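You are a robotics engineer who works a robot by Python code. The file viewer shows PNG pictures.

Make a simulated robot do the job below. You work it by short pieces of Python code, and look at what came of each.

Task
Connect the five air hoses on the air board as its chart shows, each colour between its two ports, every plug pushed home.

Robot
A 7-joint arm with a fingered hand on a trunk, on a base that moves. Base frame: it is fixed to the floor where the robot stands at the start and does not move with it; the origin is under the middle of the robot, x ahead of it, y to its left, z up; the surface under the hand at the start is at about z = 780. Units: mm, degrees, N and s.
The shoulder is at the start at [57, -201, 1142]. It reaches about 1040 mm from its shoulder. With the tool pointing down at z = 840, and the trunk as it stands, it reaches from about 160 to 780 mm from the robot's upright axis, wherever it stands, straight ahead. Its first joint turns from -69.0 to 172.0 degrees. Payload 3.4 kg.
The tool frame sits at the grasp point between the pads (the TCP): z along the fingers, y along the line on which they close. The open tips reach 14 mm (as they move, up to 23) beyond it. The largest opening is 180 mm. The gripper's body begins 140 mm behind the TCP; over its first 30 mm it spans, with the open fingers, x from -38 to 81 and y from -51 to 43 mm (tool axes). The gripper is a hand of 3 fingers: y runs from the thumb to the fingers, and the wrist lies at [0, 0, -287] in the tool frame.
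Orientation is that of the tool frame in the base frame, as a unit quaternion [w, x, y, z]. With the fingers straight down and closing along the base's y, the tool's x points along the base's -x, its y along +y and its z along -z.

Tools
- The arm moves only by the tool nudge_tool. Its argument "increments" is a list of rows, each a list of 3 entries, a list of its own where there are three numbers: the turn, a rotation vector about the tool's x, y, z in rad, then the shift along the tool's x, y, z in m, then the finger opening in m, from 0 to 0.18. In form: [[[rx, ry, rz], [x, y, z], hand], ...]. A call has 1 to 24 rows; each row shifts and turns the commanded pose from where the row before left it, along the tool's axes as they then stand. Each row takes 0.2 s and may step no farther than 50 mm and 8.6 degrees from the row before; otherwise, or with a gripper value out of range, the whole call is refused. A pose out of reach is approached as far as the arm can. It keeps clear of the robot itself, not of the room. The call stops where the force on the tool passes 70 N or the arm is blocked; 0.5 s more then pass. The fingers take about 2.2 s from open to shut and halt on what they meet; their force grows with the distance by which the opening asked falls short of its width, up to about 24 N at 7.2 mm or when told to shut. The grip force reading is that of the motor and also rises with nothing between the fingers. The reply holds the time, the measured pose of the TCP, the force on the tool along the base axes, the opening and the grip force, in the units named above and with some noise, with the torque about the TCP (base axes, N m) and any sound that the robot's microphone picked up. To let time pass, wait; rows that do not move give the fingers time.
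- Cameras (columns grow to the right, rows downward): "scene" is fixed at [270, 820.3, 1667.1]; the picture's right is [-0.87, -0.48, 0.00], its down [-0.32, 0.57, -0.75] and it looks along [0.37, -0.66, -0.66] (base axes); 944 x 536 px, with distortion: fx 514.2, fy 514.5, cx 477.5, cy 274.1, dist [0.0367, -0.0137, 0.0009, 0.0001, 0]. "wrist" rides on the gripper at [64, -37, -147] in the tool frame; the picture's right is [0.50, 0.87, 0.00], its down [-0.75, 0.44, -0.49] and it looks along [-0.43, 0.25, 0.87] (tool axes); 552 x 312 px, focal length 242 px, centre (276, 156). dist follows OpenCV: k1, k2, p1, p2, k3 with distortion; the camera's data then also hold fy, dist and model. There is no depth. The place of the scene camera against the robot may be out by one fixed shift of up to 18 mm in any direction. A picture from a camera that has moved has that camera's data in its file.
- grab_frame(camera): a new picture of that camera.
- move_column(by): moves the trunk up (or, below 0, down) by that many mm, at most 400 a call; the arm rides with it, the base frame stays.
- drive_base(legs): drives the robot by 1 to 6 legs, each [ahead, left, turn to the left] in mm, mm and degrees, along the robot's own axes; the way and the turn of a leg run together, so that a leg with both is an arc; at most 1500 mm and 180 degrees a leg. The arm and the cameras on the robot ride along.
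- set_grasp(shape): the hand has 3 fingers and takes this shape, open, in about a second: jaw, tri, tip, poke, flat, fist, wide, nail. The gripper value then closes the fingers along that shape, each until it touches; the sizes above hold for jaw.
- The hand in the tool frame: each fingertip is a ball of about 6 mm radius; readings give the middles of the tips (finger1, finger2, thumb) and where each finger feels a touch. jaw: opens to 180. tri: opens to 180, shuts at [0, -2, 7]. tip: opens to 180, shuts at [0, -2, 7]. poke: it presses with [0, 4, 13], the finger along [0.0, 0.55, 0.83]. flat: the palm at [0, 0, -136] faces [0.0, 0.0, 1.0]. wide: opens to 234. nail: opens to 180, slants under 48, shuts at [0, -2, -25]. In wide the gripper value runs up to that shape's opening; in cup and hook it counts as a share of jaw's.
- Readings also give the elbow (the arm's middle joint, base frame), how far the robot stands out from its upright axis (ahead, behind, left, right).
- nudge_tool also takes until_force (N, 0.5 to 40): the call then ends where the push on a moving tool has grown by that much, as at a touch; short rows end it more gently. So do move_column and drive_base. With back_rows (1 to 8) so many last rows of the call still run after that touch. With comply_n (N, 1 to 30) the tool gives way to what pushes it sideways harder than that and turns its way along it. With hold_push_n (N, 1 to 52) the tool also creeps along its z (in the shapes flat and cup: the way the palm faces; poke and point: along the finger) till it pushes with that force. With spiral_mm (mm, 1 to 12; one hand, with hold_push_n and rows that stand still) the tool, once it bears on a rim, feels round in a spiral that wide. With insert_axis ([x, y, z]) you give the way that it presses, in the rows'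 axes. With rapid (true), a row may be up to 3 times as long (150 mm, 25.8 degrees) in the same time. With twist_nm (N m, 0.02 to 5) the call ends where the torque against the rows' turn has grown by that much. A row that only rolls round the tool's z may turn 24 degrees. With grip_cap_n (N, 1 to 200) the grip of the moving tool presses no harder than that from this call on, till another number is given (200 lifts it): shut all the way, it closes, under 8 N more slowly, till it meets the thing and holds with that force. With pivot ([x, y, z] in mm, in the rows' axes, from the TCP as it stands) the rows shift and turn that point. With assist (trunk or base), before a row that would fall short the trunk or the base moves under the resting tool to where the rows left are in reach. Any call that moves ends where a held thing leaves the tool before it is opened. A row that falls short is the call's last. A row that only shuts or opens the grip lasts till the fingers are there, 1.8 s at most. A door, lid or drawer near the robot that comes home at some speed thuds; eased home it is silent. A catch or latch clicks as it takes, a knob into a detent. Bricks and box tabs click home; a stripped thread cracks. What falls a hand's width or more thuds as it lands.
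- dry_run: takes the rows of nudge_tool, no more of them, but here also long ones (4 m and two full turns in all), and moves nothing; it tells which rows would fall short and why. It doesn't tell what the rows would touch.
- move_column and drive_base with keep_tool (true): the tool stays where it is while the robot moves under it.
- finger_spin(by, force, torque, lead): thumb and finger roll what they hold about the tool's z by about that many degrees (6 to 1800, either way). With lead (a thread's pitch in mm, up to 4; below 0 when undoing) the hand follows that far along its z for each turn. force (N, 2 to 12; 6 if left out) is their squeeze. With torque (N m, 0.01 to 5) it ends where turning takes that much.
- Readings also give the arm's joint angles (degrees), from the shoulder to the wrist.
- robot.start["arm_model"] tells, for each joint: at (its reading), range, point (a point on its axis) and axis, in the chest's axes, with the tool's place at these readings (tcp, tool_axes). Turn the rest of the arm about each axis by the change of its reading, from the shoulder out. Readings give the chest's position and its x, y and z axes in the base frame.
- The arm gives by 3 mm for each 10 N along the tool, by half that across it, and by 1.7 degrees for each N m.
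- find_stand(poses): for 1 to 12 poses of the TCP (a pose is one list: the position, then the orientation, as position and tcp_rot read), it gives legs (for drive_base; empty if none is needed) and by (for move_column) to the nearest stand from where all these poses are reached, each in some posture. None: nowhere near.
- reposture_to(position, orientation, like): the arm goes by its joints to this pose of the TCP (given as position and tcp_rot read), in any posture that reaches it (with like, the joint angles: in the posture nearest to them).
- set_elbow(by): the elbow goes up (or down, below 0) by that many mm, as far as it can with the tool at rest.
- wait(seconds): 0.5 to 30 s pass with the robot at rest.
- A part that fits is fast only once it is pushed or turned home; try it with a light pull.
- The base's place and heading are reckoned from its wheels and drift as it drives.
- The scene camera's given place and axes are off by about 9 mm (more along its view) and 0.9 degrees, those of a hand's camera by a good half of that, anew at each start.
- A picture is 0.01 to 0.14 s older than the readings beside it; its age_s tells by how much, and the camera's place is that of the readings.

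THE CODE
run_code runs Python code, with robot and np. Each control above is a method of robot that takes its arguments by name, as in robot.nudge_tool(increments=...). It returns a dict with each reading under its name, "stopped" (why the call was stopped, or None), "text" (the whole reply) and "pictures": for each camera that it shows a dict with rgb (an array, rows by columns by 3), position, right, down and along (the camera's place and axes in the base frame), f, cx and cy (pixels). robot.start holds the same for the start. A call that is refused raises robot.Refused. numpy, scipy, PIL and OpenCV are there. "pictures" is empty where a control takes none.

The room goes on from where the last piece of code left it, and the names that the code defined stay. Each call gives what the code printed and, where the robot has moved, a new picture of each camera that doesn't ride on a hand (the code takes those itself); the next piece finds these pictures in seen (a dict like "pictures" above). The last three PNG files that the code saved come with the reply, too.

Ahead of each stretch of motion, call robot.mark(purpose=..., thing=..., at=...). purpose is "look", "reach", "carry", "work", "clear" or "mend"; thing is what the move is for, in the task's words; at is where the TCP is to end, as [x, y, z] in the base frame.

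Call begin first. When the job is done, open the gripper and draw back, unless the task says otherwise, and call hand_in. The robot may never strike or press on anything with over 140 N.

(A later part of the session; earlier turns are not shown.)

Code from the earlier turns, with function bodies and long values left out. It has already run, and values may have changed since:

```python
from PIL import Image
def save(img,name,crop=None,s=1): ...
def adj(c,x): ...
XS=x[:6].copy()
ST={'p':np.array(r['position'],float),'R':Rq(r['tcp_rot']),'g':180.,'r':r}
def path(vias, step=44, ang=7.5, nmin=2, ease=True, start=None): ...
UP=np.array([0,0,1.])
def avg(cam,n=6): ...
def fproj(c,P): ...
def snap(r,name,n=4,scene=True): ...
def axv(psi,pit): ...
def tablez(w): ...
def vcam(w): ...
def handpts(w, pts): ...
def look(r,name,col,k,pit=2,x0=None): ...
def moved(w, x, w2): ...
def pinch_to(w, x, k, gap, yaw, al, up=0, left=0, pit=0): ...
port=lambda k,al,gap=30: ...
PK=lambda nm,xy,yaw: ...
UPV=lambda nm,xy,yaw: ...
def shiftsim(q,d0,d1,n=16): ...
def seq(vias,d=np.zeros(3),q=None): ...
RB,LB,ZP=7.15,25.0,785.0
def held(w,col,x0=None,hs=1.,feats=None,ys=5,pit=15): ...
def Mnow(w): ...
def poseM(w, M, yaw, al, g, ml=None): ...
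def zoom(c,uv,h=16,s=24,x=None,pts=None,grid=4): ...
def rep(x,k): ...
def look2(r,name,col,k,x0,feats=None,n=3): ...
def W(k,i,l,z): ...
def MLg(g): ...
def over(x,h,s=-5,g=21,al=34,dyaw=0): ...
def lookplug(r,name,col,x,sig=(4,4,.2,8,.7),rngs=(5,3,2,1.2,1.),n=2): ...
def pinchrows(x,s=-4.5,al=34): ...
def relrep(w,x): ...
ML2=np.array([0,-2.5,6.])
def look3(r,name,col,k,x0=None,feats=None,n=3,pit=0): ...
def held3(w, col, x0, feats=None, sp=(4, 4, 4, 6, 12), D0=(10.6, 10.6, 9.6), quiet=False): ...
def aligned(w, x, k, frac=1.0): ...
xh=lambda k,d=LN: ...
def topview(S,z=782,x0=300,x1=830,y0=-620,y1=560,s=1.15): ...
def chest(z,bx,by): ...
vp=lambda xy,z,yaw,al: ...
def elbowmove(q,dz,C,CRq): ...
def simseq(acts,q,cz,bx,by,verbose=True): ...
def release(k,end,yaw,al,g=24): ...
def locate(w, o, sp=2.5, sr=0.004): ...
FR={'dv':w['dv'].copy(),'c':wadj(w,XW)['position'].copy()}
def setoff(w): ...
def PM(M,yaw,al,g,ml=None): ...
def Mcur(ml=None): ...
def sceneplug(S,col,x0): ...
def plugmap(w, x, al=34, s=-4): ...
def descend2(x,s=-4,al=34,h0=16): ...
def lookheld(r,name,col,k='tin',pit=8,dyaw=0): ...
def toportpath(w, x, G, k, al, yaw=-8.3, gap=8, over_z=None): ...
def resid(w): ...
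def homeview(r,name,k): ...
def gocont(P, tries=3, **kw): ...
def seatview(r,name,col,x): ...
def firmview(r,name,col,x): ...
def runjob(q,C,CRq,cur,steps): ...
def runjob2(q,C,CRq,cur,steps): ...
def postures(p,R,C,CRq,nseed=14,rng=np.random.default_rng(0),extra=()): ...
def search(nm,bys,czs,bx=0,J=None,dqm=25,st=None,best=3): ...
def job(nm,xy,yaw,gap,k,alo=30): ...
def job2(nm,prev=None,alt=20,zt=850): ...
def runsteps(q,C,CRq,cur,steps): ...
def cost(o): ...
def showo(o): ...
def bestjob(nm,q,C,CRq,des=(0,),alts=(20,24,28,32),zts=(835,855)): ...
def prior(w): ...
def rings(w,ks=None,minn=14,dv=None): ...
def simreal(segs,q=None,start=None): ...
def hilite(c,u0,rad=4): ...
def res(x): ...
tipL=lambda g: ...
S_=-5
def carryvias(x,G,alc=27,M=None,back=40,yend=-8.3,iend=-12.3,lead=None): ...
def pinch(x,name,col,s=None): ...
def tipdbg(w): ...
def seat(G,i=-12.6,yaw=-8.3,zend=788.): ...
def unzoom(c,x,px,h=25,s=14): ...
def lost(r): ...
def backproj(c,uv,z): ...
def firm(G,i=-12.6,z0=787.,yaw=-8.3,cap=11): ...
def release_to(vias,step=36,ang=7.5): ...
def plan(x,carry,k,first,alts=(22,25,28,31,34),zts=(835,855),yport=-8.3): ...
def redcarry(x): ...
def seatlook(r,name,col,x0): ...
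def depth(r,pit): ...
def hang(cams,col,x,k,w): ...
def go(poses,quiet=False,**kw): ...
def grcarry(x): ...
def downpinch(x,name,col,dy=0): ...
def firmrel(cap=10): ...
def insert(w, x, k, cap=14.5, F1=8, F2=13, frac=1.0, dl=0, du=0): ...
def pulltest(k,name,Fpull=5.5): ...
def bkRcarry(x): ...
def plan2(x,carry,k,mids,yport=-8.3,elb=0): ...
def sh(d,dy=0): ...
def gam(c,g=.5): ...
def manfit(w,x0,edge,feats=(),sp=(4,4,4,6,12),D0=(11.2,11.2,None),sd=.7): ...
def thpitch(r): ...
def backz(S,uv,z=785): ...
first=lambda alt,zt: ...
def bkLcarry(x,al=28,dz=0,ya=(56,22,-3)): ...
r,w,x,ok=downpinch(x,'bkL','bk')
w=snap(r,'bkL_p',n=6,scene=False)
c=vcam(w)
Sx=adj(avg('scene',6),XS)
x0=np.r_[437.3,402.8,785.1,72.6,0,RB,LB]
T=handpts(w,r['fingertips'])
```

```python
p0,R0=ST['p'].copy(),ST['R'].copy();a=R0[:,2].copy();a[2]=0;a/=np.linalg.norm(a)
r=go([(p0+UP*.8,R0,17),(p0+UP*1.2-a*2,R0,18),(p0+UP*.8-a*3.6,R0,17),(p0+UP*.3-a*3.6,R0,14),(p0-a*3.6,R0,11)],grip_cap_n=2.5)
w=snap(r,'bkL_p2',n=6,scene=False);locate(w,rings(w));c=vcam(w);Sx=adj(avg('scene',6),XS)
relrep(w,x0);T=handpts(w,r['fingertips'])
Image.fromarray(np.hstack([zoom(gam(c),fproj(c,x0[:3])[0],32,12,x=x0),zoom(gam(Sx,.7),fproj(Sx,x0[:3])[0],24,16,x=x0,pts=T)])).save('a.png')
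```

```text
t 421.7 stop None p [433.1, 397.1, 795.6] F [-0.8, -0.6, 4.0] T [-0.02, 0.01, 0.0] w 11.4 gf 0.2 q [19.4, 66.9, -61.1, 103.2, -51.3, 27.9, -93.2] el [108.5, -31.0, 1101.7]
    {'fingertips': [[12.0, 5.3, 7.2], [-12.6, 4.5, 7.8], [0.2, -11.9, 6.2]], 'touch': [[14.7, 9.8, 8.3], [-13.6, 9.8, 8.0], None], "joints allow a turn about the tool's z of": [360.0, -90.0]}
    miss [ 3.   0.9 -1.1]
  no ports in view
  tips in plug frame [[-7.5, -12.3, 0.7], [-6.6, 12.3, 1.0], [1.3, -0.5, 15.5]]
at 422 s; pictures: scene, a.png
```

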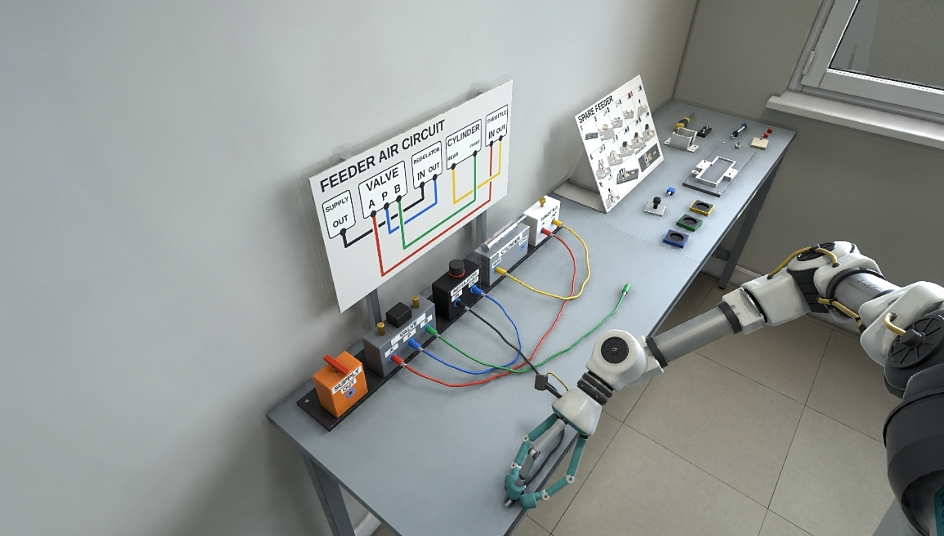

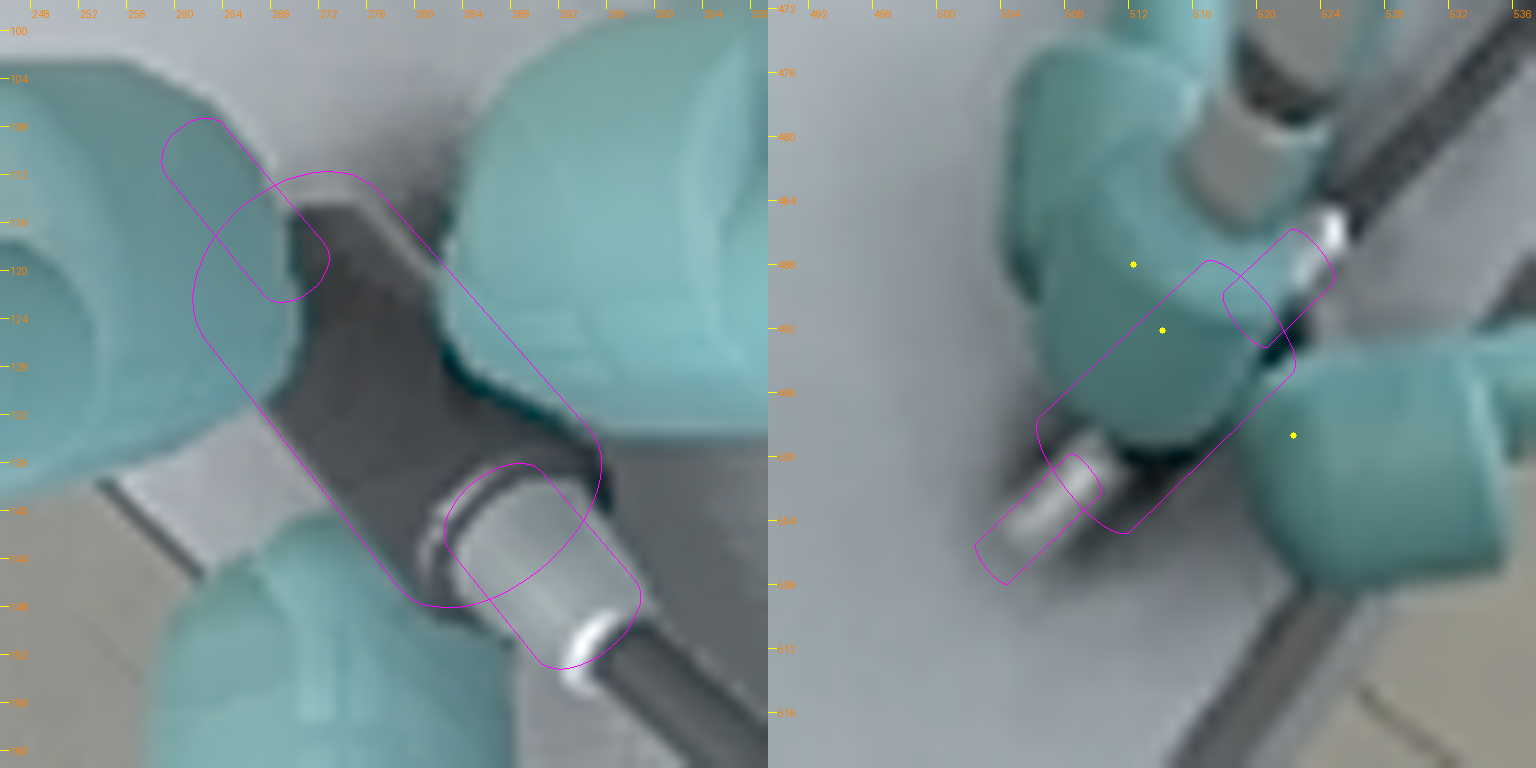

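```python
p0,R0=ST['p'].copy(),ST['R'].copy()
r=go([(p0+UP*.6-a*.5,R0,11),(p0+UP*1.0-a*1.,R0,11),(p0+UP*1.0-a*1.,R0,11)],grip_cap_n=2.5)
w=snap(r,'bkL_p3',n=6,scene=False);locate(w,rings(w));c=vcam(w);Sx=adj(avg('scene',6),XS)
x0[:3]-=axv(72.6,0)*2.5
relrep(w,x0);T=handpts(w,r['fingertips'])
Image.fromarray(np.hstack([zoom(gam(c),fproj(c,x0[:3])[0],32,12,x=x0),zoom(gam(Sx,.7),fproj(Sx,x0[:3])[0],24,16,x=x0,pts=T)])).save('a.png')
```

```text
t 422.8 stop None p [432.9, 396.6, 796.3] F [1.1, 1.0, 4.0] T [0.0, 0.01, 0.0] w 11.0 gf 0.0 q [19.1, 67.1, -60.8, 103.4, -51.0, 27.9, -93.6] el [107.0, -35.2, 1104.3]
    {'fingertips': [[12.3, 6.4, 7.7], [-11.5, 5.8, 8.6], [0.2, -11.9, 6.2]], 'touch': [[10.8, 8.5, 7.4], [-10.8, 8.5, 7.7], None], "joints allow a turn about the tool's z of": [360.0, -90.0]}
    miss [ 3.1  1.4 -1.4]
  no ports in view
  tips in plug frame [[-6.7, -12.3, 1.0], [-5.6, 11.5, 1.0], [2.2, -0.2, 17.1]]
at 423 s; pictures: scene, a.png
```

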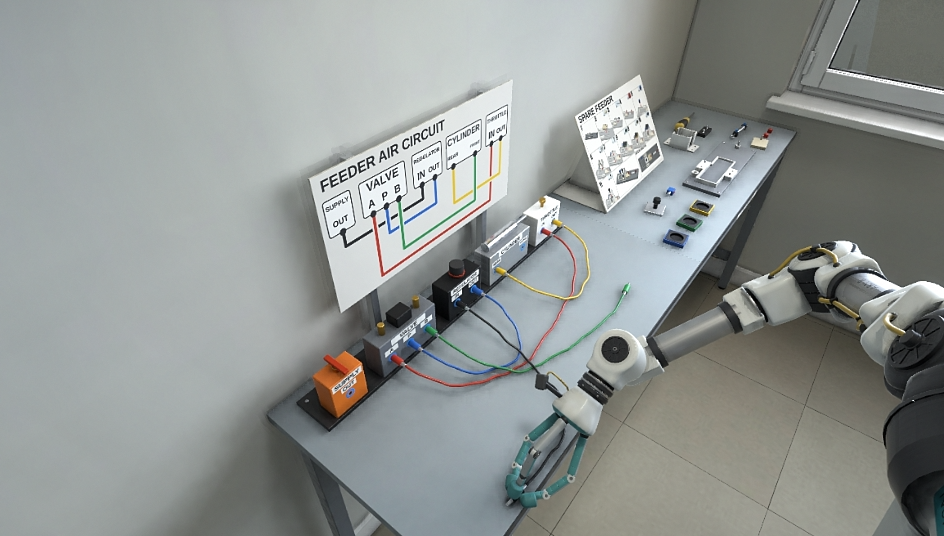

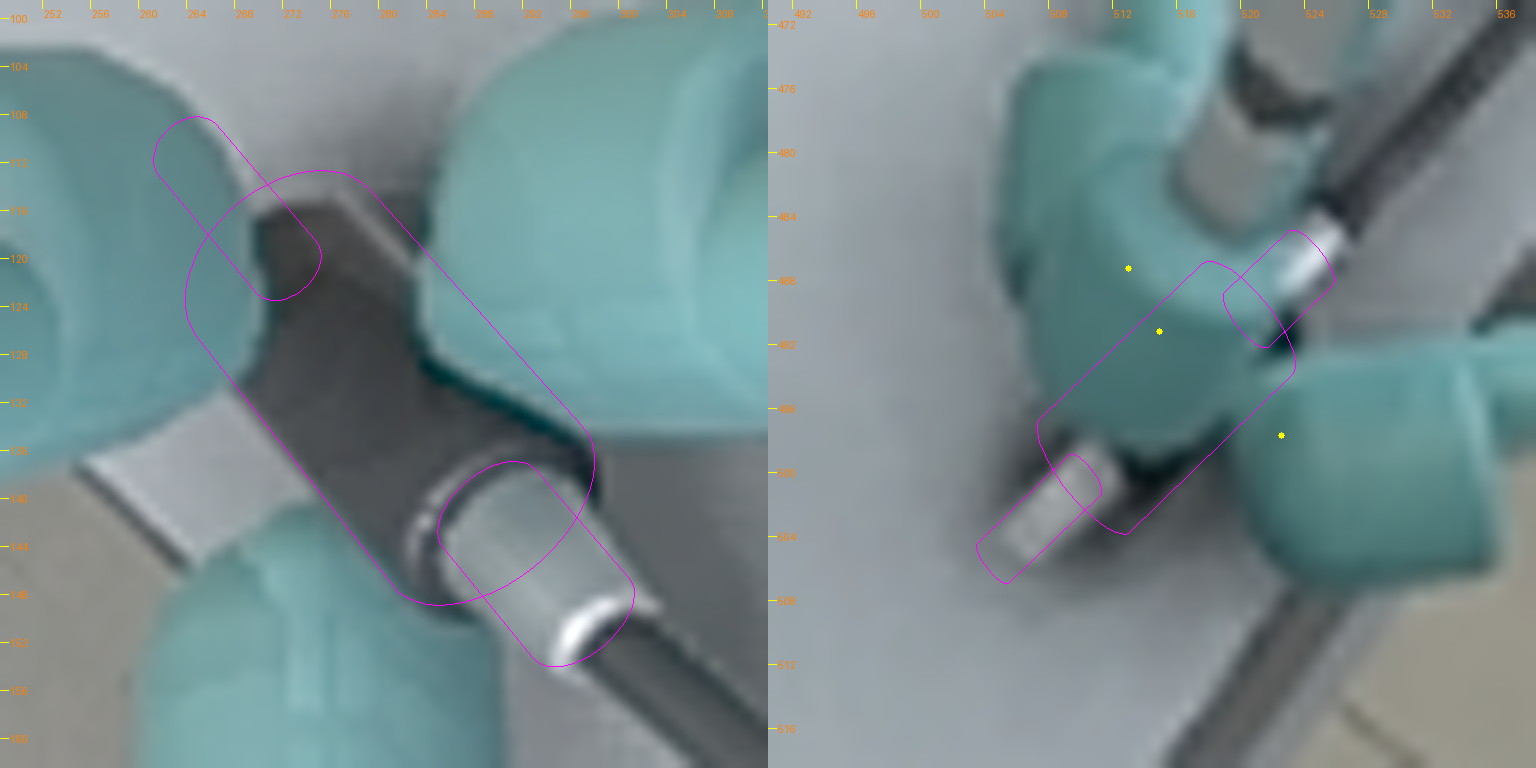

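```python
p0,R0=ST['p'].copy(),ST['R'].copy()
r=go([(p0+UP*.9+a*.4,R0,11),(p0+UP*1.8+a*.8,R0,11),(p0+UP*1.8+a*.8,R0,11)],grip_cap_n=2.5)
w=snap(r,'bkL_p4',n=6,scene=False);locate(w,rings(w));c=vcam(w);Sx=adj(avg('scene',6),XS)
x0[:3]-=axv(72.6,0)*1.5
relrep(w,x0);T=handpts(w,r['fingertips'])
Image.fromarray(np.hstack([zoom(gam(c),fproj(c,x0[:3])[0],32,12,x=x0),zoom(gam(Sx,.7),fproj(Sx,x0[:3])[0],24,16,x=x0,pts=T)])).save('a.png')
```

```text
t 424.2 stop None p [433.0, 396.9, 798.7] F [-0.2, -0.7, 1.4] T [0.02, 0.02, -0.07] w 11.4 gf 0.2 q [19.4, 67.3, -61.0, 103.6, -51.3, 27.9, -93.0] el [109.8, -31.1, 1105.6]
    {'fingertips': [[10.9, 8.3, 8.1], [-11.2, 8.2, 8.1], [0.2, -11.9, 6.2]], 'touch': [[8.5, 8.9, 8.0], [-9.0, 9.4, 8.1], None], "joints allow a turn about the tool's z of": [360.0, -90.0]}
    miss [ 2.9  0.9 -0.8]
  no ports in view
  tips in plug frame [[-5.9, -12.2, -1.7], [-5.8, 9.9, -1.6], [3.8, -1.5, 16.1]]
at 424 s; pictures: scene, a.png
```

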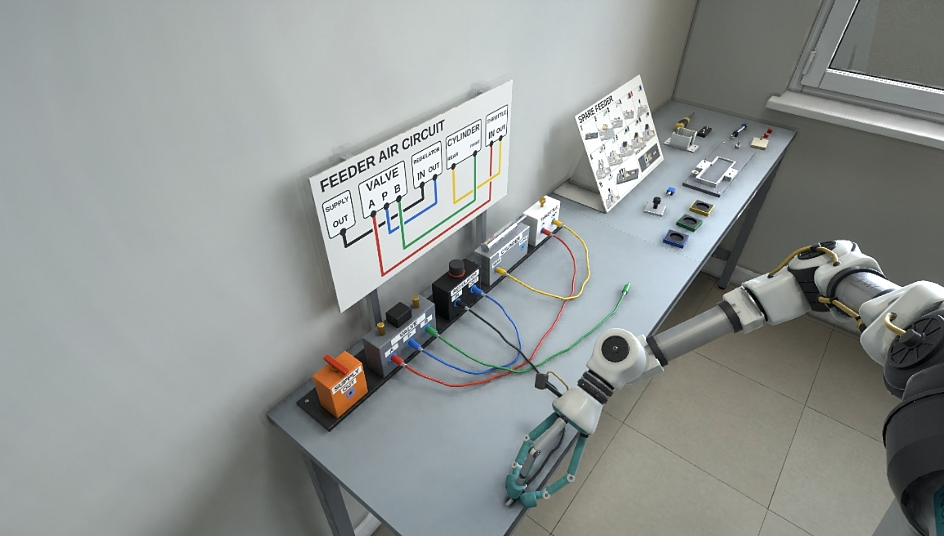

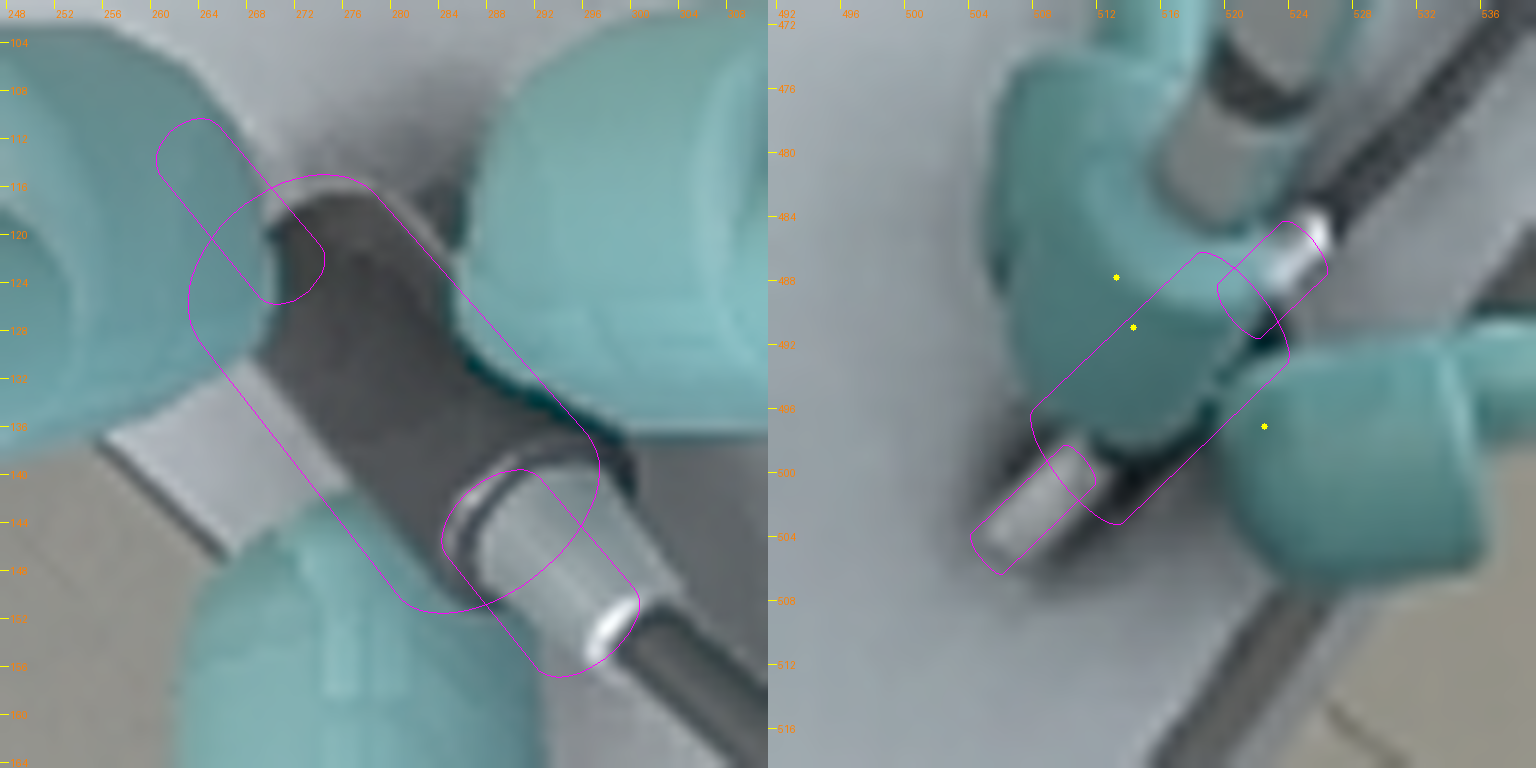

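```python
robot.mark(purpose='mend',thing='pinch on the left plug of the black hose',at=list(map(float,ST['p'])))
p0,R0=ST['p'].copy(),ST['R'].copy()
r=go([(p0,R0,21),(p0+UP*1.5,R0,21),(p0+UP*2.5,R0,21)])
x=np.r_[x0[:2]+[1,0],785,72.6,0]
w,x=lookplug(r,'bkL_d2','bk',x,sig=(3,3,.2,3,.7),rngs=(3,2,1.2,1),n=4)
Sx=adj(avg('scene',6),XS);T=handpts(w,r['fingertips']);relrep(w,x);c=vcam(w)
Image.fromarray(np.hstack([zoom(gam(c),fproj(c,x[:3])[0],32,12,x=x),zoom(gam(Sx,.7),fproj(Sx,x[:3])[0],24,16,x=x,pts=T)])).save('a.png')
```

```text
t 425.6 stop None p [433.0, 397.2, 799.8] F [-0.1, -0.2, -0.2] T [-0.01, -0.02, 0.01] w 19.7 gf 0.1 q [19.6, 67.4, -61.1, 104.0, -51.7, 27.7, -92.4] el [109.9, -34.2, 1100.9]
    {'fingertips': [[13.3, 9.6, 6.9], [-12.8, 8.7, 7.0], [0.4, -17.0, 7.0]], "joints allow a turn about the tool's z of": [360.0, -90.0]}
    miss [ 2.9  1.2 -2.2]
  no ports in view
bk fit [436.24 397.59 785.02  75.94   0.09] sd [0.27 0.36 0.2  1.84 0.71] n [25] rms 1.05
  tips rel [-4.14 -0.45  1.98]
  tips in plug frame [[-6.0, -13.7, 1.2], [-3.8, 12.4, 1.9], [9.7, -1.7, 23.2]]
at 426 s; pictures: scene, a.png
```

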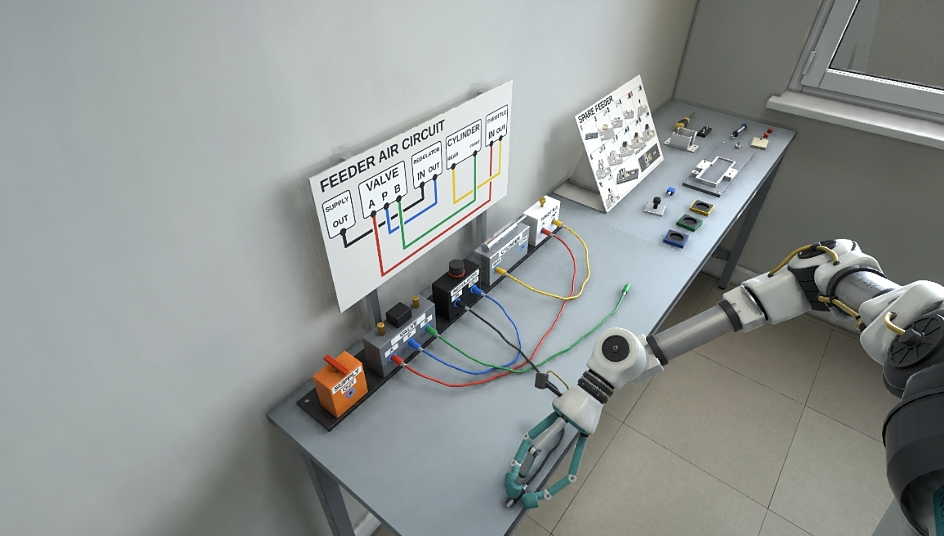

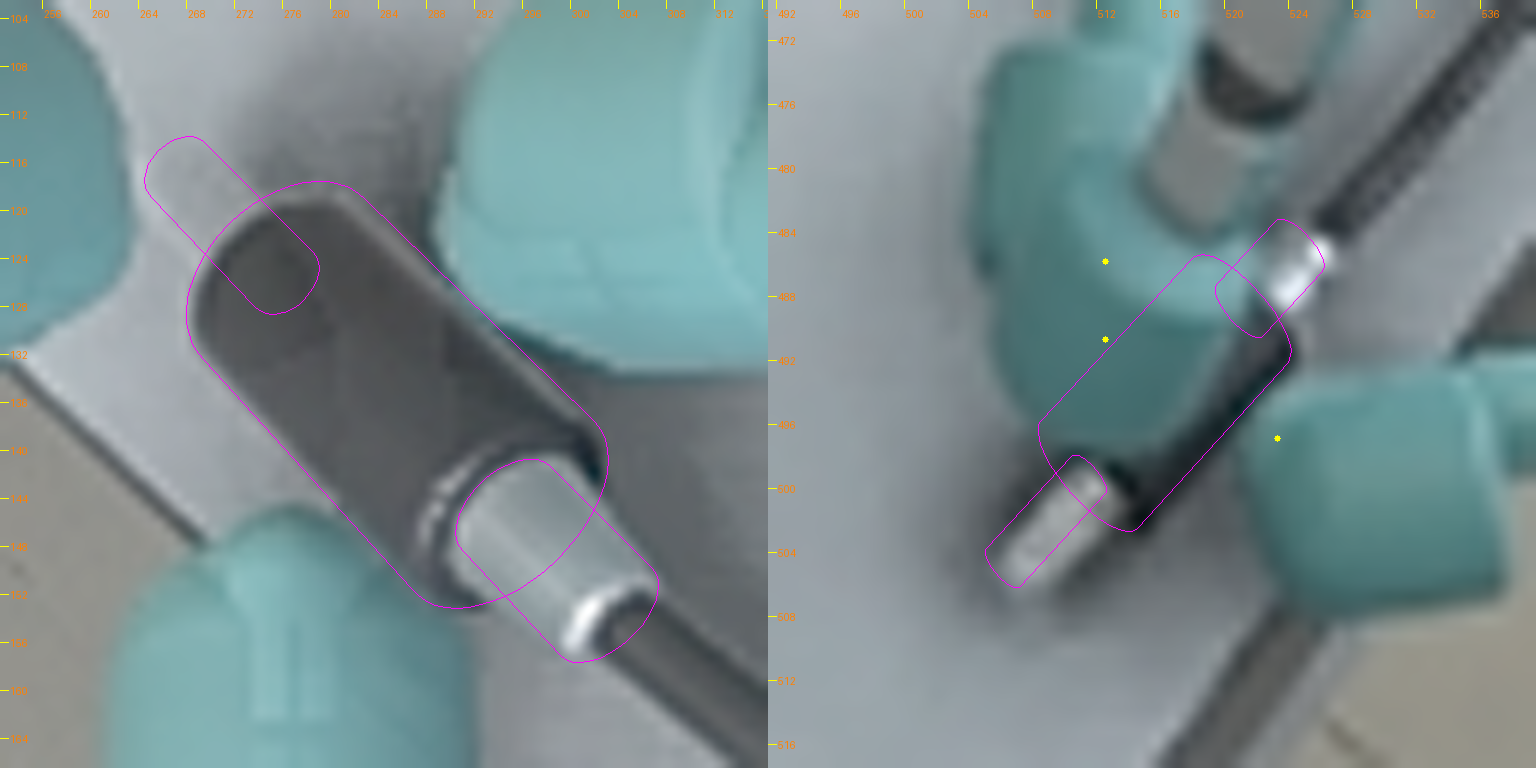

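```python
x[3]=73.2;x[2]=785.2;x[4]=0;x[0]-=.3;s=-6.4
r=go([over(x,1.2,s,21),over(x,0,s,21),over(x,-.8,s,18),over(x,-1.2,s,14.5),over(x,-1.6,s,11)],grip_cap_n=2.5)
w=snap(r,'bkL_p5',n=6,scene=False);locate(w,rings(w));c=vcam(w);Sx=adj(avg('scene',6),XS)
relrep(w,x);T=handpts(w,r['fingertips'])
Image.fromarray(np.hstack([zoom(gam(c),fproj(c,x[:3])[0],32,12,x=x),zoom(gam(Sx,.7),fproj(Sx,x[:3])[0],24,16,x=x,pts=T)])).save('a.png')
```

```text
t 427.4 stop None p [432.0, 393.5, 796.0] F [-0.5, 0.6, 0.6] T [0.01, -0.01, 0.06] w 16.9 gf 2.8 q [18.9, 67.2, -60.5, 103.1, -50.7, 28.8, -94.2] el [108.7, -31.2, 1103.9]
    {'fingertips': [[12.0, 6.3, 6.8], [-10.6, 4.4, 5.6], [0.7, -10.8, 5.1]], 'touch': [[8.5, 6.7, 5.8], [-7.0, 6.3, 6.7], None], "joints allow a turn about the tool's z of": [360.0, -90.0]}
    miss [ 3.8  0.9 -0.5]
  no ports in view
  tips in plug frame [[-7.1, -13.4, -0.2], [-7.0, 9.2, 2.0], [1.0, -2.1, 14.9]]
at 427 s; pictures: scene, a.png
```

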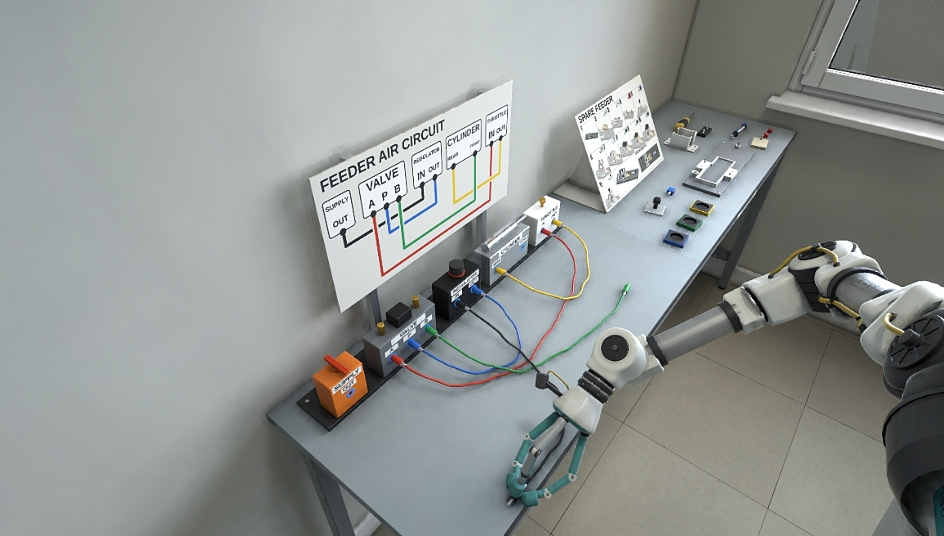

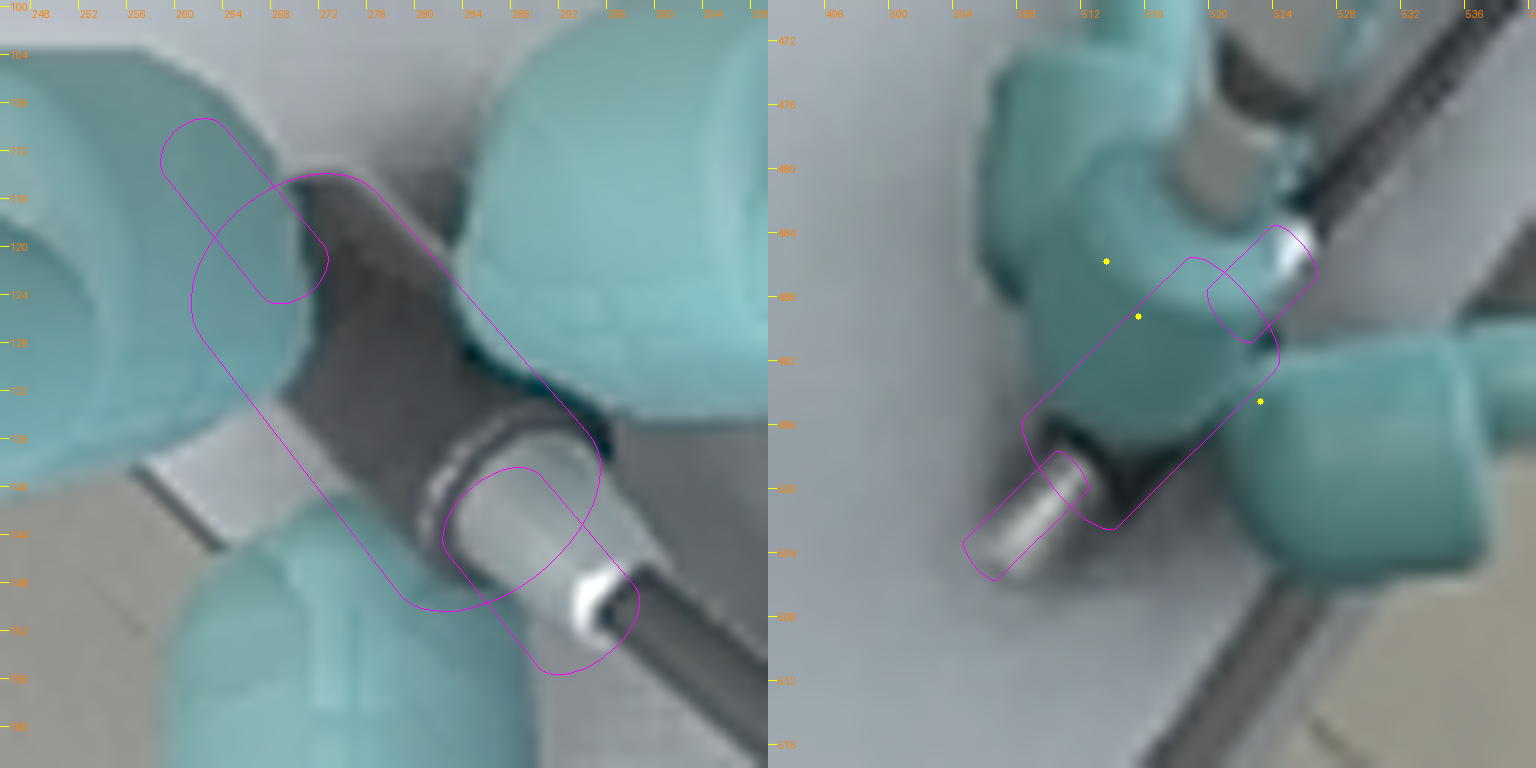

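```python
setoff(w);G=621.;k='sup'
vias=bkLcarry(x,25.5);vias[0]=PM(np.r_[Mcur()[:2],795],73,31.5,11)
robot.mark(purpose='carry',thing='left plug of the black hose to the supply OUT port',at=list(map(float,vias[-1][0])))
vias[-2]=PM(W('tin',-38,G,804),-6,29.5,11);vias[-1]=PM(W('tin',-15,G,802),-6,31,11)
r=gocont(path(vias,step=24,ang=5.5))
w=snap(r,'bkL_c',n=6,scene=False);locate(w,rings(w));setoff(w);c=vcam(w);Sx=adj(avg('scene',6),XS);print(tipdbg(w))
zz=w['R'][:,2];psi=np.degrees(np.arctan2(zz[1],zz[0])+FR['dv'][5]);x=np.r_[Mcur()+axv(psi,8)*6.5,psi+3,8,RB,LB];print(psi)
Image.fromarray(np.hstack([zoom(gam(c),fproj(c,x[:3])[0],32,12,x=x),zoom(gam(Sx),fproj(Sx,x[:3])[0],16,24,x=x)])).save('a.png');save(w['rgb'],'b.png',None,2)
```

```text
t 432.0 stop None p [765.9, 352.0, 811.6] F [0.7, 0.1, 0.1] T [-0.02, -0.01, 0.01] w 16.4 gf 2.7 q [32.2, 28.1, -57.8, 86.4, -16.2, -54.3, -105.1] el [230.7, 153.5, 967.8]
    {'fingertips': [[12.0, 6.3, 6.8], [-11.2, 6.0, 7.2], [0.7, -10.8, 5.1]], 'touch': [[7.5, 6.0, 6.3], [-6.0, 6.0, 7.3], None], "joints allow a turn about the tool's z of": [350.0, -130.0]}
    miss [ 2.3  0.4 -1.4]
  view [ -1.09 -11.3   -0.99] [-0.01  0.11 -1.18] {'sup': 91, 'A': 97} res 0.0
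[array([-16.9, 608.1, -27. ]), array([-17.3, 631.3, -26.9]), array([-10. , 619.6, -11.4])]
-6.266396071558357
at 432 s; pictures: scene, a.png, b.png
```

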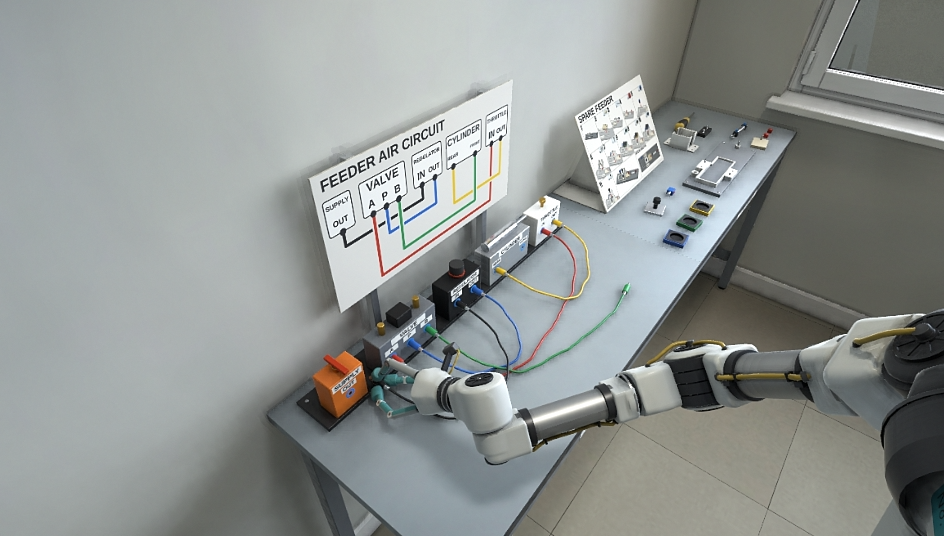

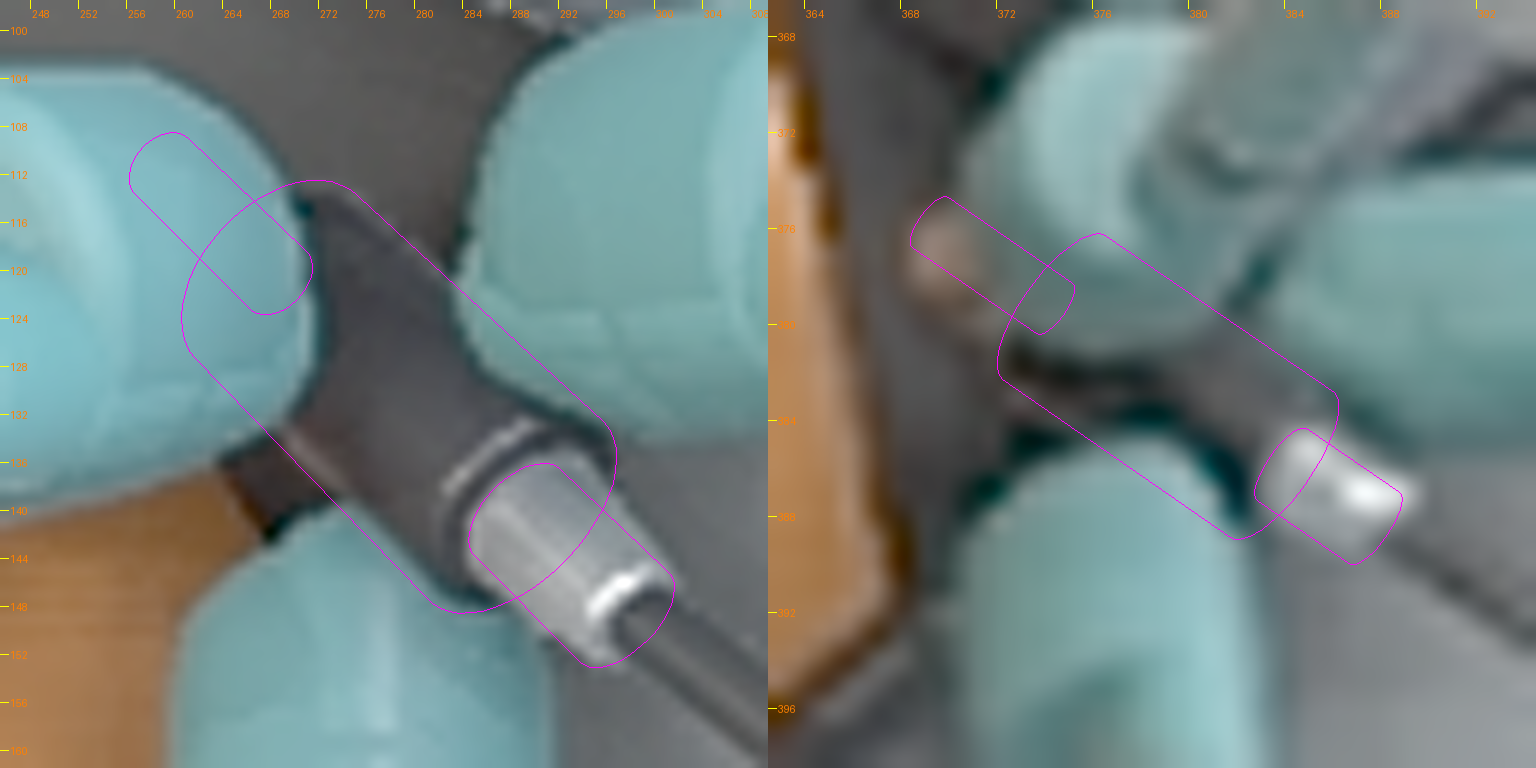

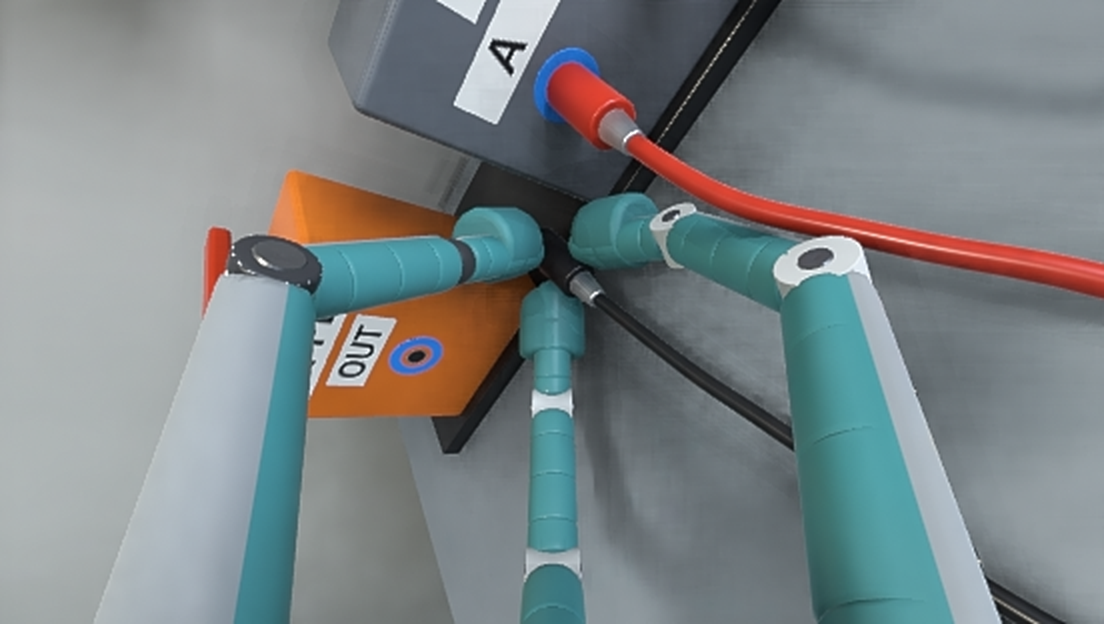

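```python
def seat2(G,i=-11.8,yaw=-7.5,zend=786.,al=32):
    robot.mark(purpose='work',thing='seat the plug in the fingers on the plate edge',at=list(map(float,PM(W('tin',i,G,zend),yaw,al,11)[0])))
    return gocont([PM(W('tin',i+di,G,z),yaw,al+da,11) for z,di,da in ((800,-1.5,-1),(797,0,-.5),(793.8,.2,0),(790.8,.2,0),(788,0,0),(zend,-.4,0))])
def seatshow(r,name,G,i=-5.5,yaw=-5):
    w=snap(r,name,n=5,scene=False);locate(w,rings(w));c=vcam(w);Sx=adj(avg('scene',5),XS);print(tipdbg(w))
    x=np.r_[W('tin',i,G,795.3),yaw,0,RB,LB]
    if r['touch'][2] is not None: print(thpitch(r),depth(r,thpitch(r)),depth(r,0))
    Image.fromarray(np.hstack([zoom(gam(c),fproj(c,x[:3])[0],32,12,x=x),zoom(gam(Sx),fproj(Sx,x[:3])[0],16,24,x=x)])).save('a.png');return w,x
G=620.5
r=seat2(G);w,x=seatshow(r,'bkL_s',G,-5)
```

```text
t 433.9 stop None p [772.1, 352.0, 800.7] F [-0.3, -0.2, 3.7] T [0.01, -0.07, 0.0] w 16.9 gf 2.6 q [32.8, 26.1, -57.8, 82.9, -16.3, -54.1, -104.2] el [238.1, 168.8, 968.5]
    {'fingertips': [[12.0, 4.9, 7.0], [-11.6, 5.2, 7.3], [-0.3, -14.2, 7.6]], 'touch': [[9.7, 2.6, 9.4], [-7.3, 2.4, 7.3], [0.5, -10.2, 8.6]], "joints allow a turn about the tool's z of": [350.0, -130.0]}
    miss [3.7 0.6 3.1]
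  view [ -1.06 -11.96  -0.4 ] [ 0.04  0.09 -1.22] {'sup': 99, 'A': 108} res 0.0
[array([-10.2, 609.1, -38.7]), array([-10.3, 632.7, -39. ]), array([  0.2, 621.4, -22.7])]
-17.3 [np.float64(7.1), np.float64(7.4)] [np.float64(4.6), np.float64(5.1)]
at 434 s; pictures: scene, a.png
```

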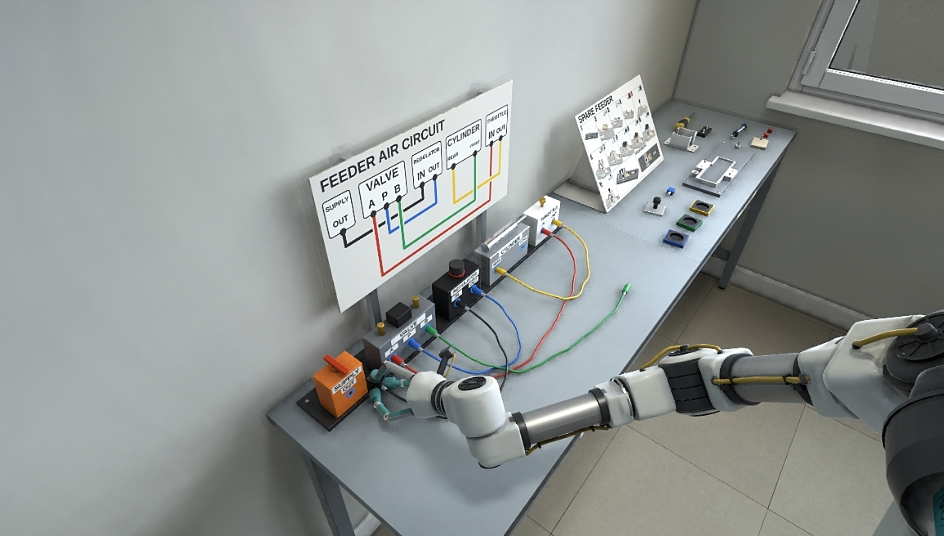

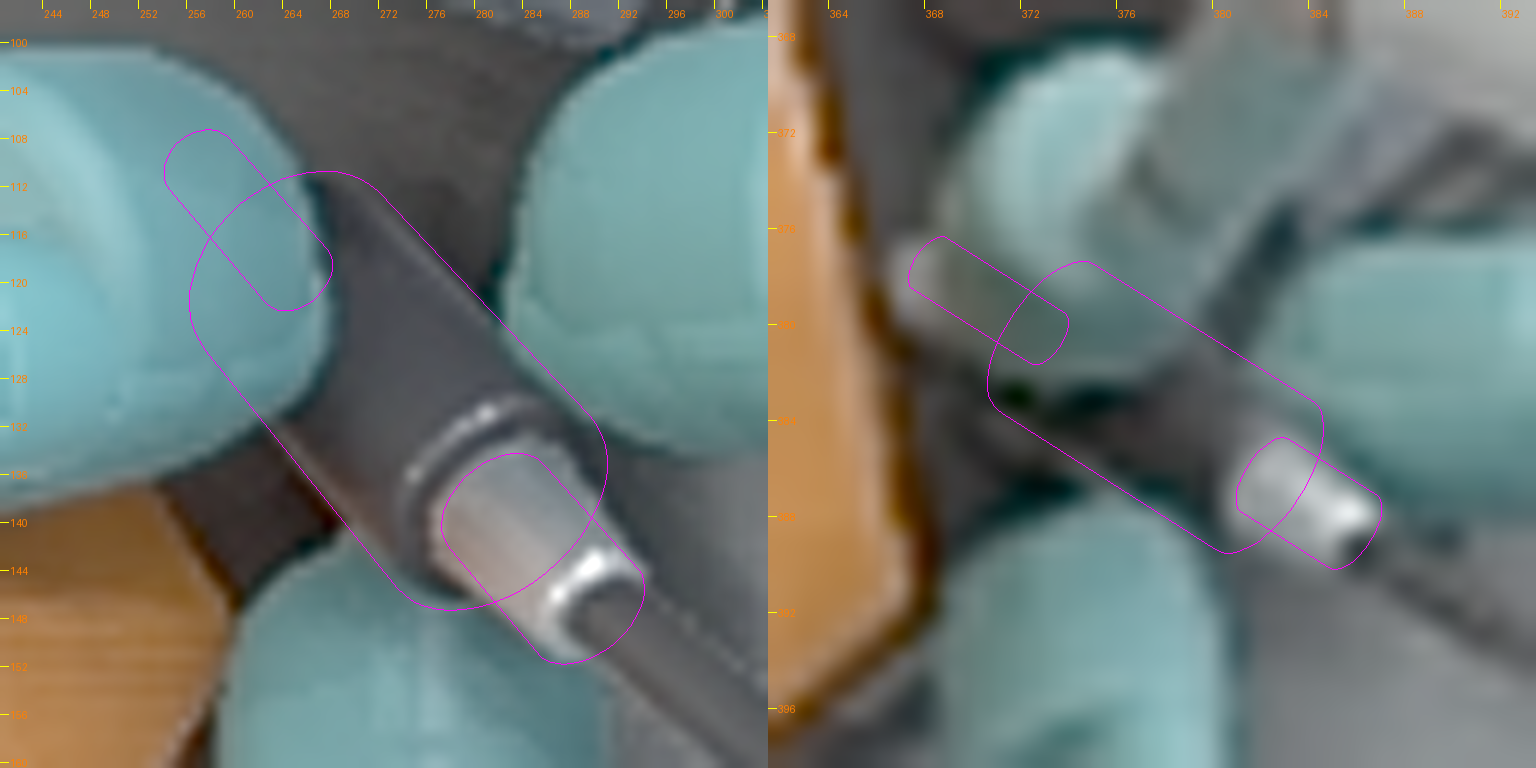

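```python
r=firmrel(10)
w=snap(r,'bkL_f',n=6,scene=False);locate(w,rings(w));setoff(w);c=vcam(w);Sx=adj(avg('scene',6),XS);print(tipdbg(w))
zz=w['R'][:,2];psi=np.degrees(np.arctan2(zz[1],zz[0])+FR['dv'][5]);al0=np.degrees(np.arcsin(-zz[2]));print(psi,al0)
x=np.r_[handpts(w,ML2)[0]+axv(psi,-2)*2.5,psi+2,-2,RB,LB]
Image.fromarray(np.hstack([zoom(gam(c),fproj(c,x[:3])[0],32,12,x=x),zoom(gam(Sx),fproj(Sx,x[:3])[0],16,24,x=x)])).save('a.png')
```

```text
t 435.4 stop None p [770.3, 352.4, 804.2] F [-0.7, 0.3, 0.1] T [0.03, 0.02, -0.04] w 15.1 gf 9.5 q [30.8, 25.8, -56.8, 82.4, -22.7, -52.4, -101.3] el [227.2, 168.2, 960.2]
    {'fingertips': [[10.4, 4.1, 6.1], [-10.4, 3.8, 5.7], [0.8, -12.1, 6.1]], 'touch': [[6.5, 3.0, 5.1], [-5.5, 3.7, 5.7], [0.3, -7.6, 6.8]], "joints allow a turn about the tool's z of": [350.0, -130.0]}
    miss [ 3.5  0.8 -1.7]
  view [ -0.99 -10.42  -0.54] [ 0.09  0.09 -1.21] {'sup': 97, 'A': 103} res 0.0
[array([-11.8, 610.6, -33. ]), array([-12.2, 631.4, -32.6]), array([ -4.2, 620.3, -18.8])]
-7.878425540337377 28.073092799089174
at 435 s; pictures: scene, a.png
```

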